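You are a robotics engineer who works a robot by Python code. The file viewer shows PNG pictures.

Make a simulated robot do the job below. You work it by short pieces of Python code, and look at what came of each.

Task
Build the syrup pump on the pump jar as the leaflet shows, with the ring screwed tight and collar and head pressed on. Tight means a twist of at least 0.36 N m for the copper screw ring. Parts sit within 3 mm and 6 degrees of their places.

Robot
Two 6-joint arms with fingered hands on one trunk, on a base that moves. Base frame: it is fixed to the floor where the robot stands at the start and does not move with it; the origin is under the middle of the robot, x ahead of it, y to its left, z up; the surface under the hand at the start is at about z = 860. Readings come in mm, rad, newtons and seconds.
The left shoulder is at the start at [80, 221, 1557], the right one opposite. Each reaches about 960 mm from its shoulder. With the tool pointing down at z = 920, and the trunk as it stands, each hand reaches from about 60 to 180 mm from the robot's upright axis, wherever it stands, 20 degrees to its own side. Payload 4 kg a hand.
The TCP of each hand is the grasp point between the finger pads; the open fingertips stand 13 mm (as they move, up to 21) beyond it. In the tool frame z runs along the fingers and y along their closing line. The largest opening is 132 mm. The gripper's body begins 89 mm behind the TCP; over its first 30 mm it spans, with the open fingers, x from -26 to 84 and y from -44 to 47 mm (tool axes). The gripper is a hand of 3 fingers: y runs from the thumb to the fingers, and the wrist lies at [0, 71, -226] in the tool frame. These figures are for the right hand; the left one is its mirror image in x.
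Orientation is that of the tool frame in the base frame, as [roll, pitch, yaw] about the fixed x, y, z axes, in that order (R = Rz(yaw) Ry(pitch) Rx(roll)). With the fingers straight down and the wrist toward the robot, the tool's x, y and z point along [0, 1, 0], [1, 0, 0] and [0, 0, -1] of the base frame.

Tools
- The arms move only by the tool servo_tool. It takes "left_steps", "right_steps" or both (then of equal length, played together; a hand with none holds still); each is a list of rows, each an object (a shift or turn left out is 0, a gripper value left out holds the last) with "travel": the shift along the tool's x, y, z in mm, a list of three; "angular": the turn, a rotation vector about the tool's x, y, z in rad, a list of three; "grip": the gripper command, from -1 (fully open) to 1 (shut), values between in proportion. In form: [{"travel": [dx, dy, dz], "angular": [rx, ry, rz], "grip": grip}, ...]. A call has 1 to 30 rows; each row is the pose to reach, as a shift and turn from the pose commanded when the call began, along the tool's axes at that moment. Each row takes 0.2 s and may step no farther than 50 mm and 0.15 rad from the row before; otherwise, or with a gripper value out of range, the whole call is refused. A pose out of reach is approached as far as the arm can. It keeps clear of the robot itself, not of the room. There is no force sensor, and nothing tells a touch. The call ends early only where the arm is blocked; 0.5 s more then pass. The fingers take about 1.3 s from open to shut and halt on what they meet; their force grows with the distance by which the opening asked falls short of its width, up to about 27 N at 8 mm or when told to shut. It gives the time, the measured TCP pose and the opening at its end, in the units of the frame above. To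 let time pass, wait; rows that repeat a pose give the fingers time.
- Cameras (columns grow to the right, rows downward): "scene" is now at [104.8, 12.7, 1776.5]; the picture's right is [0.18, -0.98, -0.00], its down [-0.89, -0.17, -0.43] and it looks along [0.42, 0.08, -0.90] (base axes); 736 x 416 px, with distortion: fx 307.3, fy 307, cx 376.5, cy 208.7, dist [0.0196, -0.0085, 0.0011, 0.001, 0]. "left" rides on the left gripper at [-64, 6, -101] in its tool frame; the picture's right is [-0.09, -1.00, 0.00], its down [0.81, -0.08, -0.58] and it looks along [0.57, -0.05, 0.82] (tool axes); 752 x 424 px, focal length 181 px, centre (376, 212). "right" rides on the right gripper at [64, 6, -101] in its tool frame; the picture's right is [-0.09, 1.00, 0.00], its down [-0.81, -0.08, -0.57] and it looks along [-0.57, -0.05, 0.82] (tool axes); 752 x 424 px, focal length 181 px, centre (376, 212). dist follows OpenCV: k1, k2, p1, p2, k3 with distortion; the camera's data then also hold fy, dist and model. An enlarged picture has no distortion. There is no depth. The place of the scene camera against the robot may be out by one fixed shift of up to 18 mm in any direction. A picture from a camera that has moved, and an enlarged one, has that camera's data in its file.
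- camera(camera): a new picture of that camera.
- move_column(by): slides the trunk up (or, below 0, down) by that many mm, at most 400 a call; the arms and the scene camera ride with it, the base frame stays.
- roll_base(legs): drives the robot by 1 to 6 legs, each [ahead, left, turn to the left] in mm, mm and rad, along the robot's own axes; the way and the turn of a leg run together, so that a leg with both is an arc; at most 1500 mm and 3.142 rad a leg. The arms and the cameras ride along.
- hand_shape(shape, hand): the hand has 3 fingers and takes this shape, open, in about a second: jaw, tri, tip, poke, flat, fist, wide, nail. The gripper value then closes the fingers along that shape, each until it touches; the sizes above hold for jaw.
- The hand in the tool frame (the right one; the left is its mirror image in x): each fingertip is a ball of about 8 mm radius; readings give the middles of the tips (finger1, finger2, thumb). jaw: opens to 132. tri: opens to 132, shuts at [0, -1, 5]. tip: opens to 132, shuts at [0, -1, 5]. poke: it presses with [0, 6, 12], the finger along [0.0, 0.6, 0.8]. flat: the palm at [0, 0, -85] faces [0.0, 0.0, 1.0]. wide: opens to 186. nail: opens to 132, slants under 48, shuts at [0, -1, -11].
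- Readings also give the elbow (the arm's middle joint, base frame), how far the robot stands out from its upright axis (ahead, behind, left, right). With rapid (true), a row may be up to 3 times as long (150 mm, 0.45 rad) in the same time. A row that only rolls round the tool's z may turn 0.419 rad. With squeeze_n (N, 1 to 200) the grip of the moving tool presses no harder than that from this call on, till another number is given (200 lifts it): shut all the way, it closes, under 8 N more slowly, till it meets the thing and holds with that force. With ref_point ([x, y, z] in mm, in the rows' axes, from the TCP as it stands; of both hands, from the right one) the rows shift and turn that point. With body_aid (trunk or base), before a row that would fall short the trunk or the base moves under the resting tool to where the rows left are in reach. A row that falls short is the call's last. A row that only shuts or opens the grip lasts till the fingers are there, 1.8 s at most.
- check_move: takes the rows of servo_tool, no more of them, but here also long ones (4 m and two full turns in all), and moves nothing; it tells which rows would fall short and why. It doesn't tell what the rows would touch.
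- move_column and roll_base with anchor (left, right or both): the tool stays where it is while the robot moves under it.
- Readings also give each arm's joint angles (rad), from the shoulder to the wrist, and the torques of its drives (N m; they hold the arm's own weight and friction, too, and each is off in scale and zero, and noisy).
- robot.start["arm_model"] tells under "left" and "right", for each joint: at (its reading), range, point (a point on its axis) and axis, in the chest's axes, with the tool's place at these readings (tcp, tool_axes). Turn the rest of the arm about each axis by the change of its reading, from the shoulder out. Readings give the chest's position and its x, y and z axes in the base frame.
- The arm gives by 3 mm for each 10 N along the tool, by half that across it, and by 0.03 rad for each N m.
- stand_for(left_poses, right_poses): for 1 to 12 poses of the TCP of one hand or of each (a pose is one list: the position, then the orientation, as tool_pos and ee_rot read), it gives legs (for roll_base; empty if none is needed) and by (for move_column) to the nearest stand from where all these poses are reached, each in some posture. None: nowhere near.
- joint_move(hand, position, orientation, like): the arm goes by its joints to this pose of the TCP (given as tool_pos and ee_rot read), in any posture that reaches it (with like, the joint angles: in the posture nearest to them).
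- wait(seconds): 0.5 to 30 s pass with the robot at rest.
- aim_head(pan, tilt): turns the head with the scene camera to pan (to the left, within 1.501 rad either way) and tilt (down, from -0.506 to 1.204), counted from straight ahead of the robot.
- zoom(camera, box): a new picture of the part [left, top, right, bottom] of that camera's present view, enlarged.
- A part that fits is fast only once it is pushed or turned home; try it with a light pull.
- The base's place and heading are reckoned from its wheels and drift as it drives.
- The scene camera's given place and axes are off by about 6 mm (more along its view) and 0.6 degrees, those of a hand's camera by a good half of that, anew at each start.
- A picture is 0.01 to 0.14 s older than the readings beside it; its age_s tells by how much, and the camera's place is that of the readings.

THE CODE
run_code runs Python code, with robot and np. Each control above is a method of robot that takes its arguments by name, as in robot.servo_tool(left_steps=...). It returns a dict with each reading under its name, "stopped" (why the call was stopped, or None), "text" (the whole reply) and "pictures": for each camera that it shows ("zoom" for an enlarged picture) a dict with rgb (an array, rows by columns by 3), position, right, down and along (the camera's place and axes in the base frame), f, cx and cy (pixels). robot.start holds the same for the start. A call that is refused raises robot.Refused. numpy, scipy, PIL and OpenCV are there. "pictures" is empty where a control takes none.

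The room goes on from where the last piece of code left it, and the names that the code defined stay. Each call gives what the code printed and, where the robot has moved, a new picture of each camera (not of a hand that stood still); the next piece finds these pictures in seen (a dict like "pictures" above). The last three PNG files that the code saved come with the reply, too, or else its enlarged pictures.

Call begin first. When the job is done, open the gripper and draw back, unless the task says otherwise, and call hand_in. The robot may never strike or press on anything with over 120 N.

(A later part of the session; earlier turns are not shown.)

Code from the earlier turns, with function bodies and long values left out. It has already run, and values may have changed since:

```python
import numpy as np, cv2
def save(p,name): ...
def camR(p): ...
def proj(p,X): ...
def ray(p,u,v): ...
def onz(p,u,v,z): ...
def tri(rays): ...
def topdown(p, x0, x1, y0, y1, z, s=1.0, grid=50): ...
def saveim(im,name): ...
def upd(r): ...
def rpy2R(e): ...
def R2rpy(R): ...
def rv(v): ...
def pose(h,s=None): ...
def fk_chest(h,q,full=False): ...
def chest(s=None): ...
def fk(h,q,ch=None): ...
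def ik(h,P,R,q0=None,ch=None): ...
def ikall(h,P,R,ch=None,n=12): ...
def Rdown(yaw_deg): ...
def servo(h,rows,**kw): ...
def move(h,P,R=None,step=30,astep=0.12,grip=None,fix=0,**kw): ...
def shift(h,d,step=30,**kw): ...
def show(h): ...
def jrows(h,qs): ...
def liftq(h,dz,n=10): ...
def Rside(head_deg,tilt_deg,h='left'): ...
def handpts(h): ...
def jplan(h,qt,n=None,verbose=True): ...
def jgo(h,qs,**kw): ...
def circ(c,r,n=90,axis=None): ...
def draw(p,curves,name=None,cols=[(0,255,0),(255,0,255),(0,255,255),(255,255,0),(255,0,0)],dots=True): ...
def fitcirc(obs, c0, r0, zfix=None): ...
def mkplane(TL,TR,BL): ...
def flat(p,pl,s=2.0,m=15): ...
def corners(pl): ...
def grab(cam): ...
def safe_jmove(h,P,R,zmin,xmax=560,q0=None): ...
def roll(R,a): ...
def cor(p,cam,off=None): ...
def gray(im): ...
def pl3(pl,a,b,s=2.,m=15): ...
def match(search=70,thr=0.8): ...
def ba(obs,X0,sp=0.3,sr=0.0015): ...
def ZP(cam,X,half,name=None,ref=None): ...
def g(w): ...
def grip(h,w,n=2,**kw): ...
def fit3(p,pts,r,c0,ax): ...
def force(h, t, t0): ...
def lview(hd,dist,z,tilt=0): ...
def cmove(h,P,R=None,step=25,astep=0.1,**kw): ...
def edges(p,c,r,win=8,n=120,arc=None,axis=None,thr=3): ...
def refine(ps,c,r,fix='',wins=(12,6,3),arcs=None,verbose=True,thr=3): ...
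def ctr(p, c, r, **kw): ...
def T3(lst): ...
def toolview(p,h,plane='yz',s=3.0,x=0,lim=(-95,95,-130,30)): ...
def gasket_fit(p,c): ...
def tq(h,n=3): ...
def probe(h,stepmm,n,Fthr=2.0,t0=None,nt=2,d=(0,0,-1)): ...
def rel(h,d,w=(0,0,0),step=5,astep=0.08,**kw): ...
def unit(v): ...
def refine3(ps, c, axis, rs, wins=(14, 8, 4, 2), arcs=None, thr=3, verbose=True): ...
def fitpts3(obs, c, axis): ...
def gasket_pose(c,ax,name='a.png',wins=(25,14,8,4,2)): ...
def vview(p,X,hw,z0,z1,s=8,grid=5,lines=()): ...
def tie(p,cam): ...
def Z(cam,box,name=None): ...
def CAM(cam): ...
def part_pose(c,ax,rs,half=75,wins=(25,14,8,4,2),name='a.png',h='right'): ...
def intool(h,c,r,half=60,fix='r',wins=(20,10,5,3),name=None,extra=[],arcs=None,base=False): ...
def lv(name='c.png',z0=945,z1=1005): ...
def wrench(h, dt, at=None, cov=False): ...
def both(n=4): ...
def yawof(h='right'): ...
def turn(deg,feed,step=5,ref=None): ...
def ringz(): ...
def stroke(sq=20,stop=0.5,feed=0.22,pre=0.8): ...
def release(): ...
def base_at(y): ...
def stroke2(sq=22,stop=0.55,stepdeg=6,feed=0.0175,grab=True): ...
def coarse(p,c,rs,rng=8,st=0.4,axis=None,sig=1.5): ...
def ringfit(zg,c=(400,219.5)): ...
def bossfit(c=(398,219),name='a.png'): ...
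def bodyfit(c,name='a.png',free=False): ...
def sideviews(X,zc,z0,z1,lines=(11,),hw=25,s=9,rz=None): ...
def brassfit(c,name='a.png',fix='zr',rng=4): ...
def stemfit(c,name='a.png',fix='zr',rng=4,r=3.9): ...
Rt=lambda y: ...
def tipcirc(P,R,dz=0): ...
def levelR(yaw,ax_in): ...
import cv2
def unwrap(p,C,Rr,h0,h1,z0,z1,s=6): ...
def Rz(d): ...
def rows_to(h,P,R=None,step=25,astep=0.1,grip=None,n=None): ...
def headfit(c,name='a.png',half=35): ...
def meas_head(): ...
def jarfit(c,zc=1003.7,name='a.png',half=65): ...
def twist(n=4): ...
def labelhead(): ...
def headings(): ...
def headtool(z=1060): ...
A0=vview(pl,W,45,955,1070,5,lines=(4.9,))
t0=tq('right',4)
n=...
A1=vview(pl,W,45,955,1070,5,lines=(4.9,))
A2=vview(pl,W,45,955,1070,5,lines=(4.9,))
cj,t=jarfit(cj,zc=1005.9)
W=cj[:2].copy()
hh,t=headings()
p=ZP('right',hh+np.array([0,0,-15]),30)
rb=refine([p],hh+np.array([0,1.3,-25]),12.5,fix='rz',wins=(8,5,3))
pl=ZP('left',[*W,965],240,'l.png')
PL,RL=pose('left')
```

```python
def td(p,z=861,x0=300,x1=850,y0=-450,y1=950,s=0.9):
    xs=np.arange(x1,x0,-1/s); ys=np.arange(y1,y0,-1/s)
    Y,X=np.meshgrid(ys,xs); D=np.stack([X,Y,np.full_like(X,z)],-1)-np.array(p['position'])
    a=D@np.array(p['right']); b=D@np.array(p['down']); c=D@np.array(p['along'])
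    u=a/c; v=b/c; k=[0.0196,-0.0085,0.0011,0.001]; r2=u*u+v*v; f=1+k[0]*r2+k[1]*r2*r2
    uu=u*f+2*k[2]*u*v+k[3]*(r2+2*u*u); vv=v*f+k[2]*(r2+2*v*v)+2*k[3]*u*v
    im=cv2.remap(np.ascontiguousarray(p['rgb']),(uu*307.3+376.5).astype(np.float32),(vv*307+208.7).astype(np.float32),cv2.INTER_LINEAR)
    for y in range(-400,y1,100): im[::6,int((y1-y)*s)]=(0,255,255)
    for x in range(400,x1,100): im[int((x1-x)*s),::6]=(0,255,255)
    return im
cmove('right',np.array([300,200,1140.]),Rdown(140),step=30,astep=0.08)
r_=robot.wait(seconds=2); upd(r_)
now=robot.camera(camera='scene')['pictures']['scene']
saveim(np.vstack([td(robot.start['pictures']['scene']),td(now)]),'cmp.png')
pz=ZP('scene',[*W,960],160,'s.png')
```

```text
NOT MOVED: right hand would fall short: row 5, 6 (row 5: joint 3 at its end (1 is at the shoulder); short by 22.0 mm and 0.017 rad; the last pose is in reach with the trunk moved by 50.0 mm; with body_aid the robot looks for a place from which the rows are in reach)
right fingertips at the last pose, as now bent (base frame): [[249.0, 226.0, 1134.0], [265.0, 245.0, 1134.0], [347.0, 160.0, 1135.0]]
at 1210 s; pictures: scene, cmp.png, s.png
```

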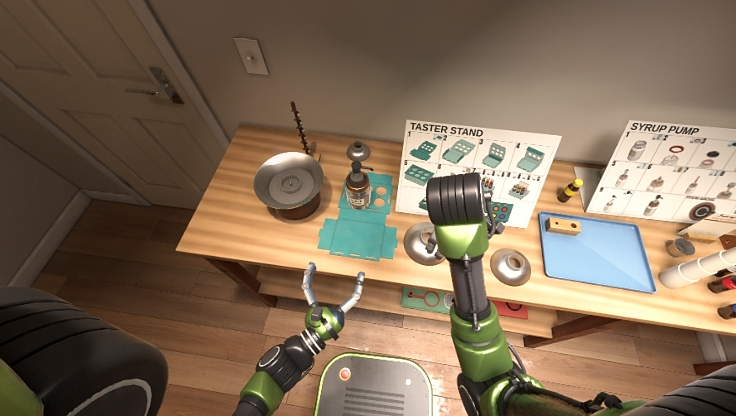

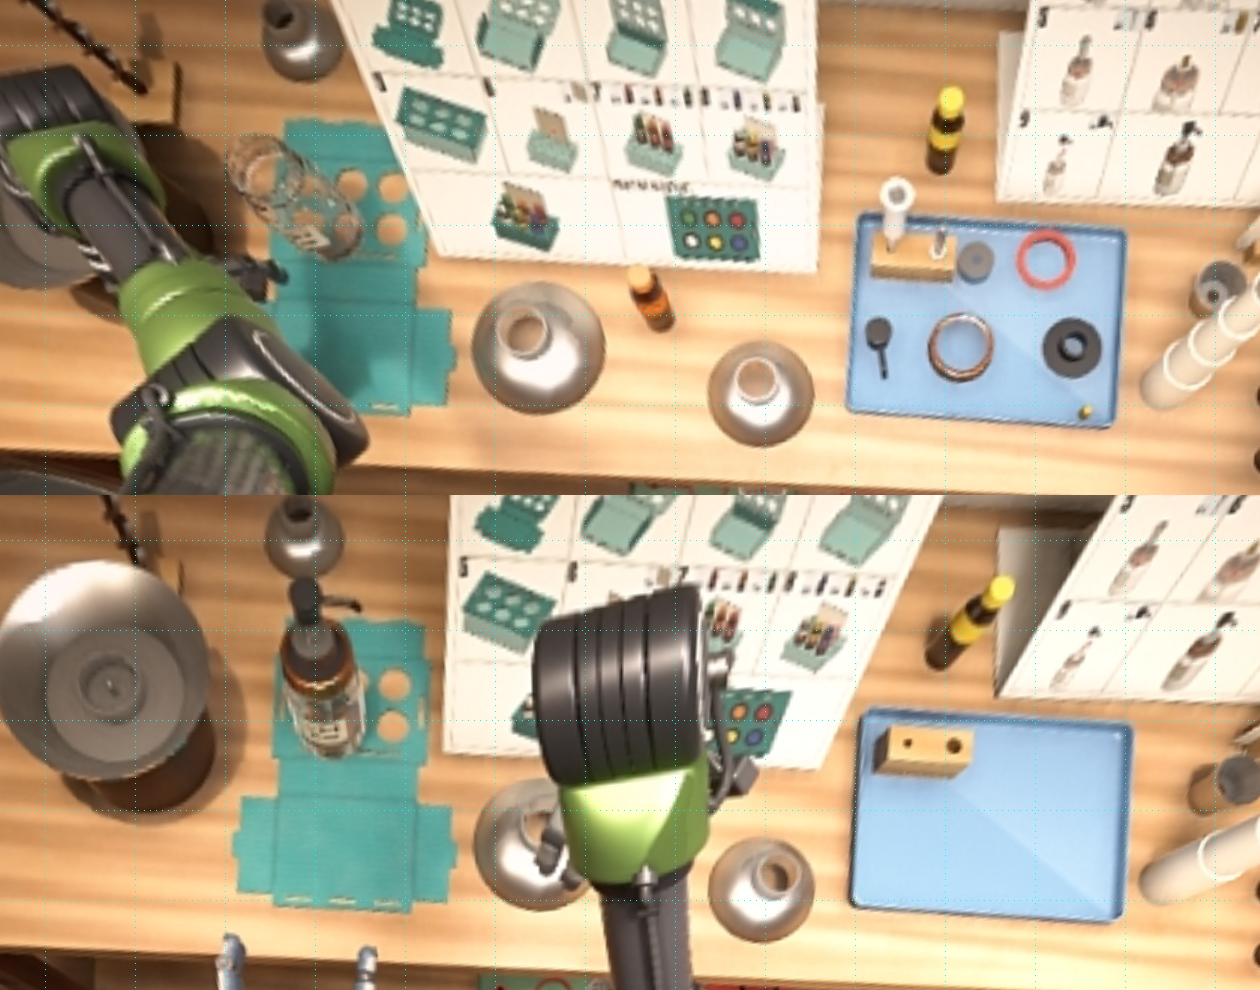

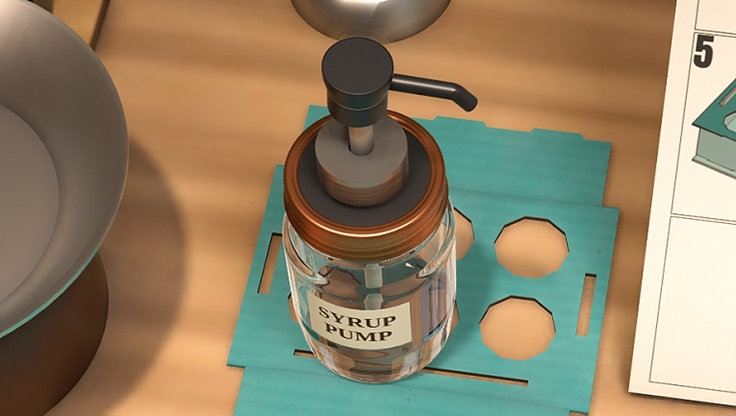

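Request:
hand_in()

```text
Handed in.
```

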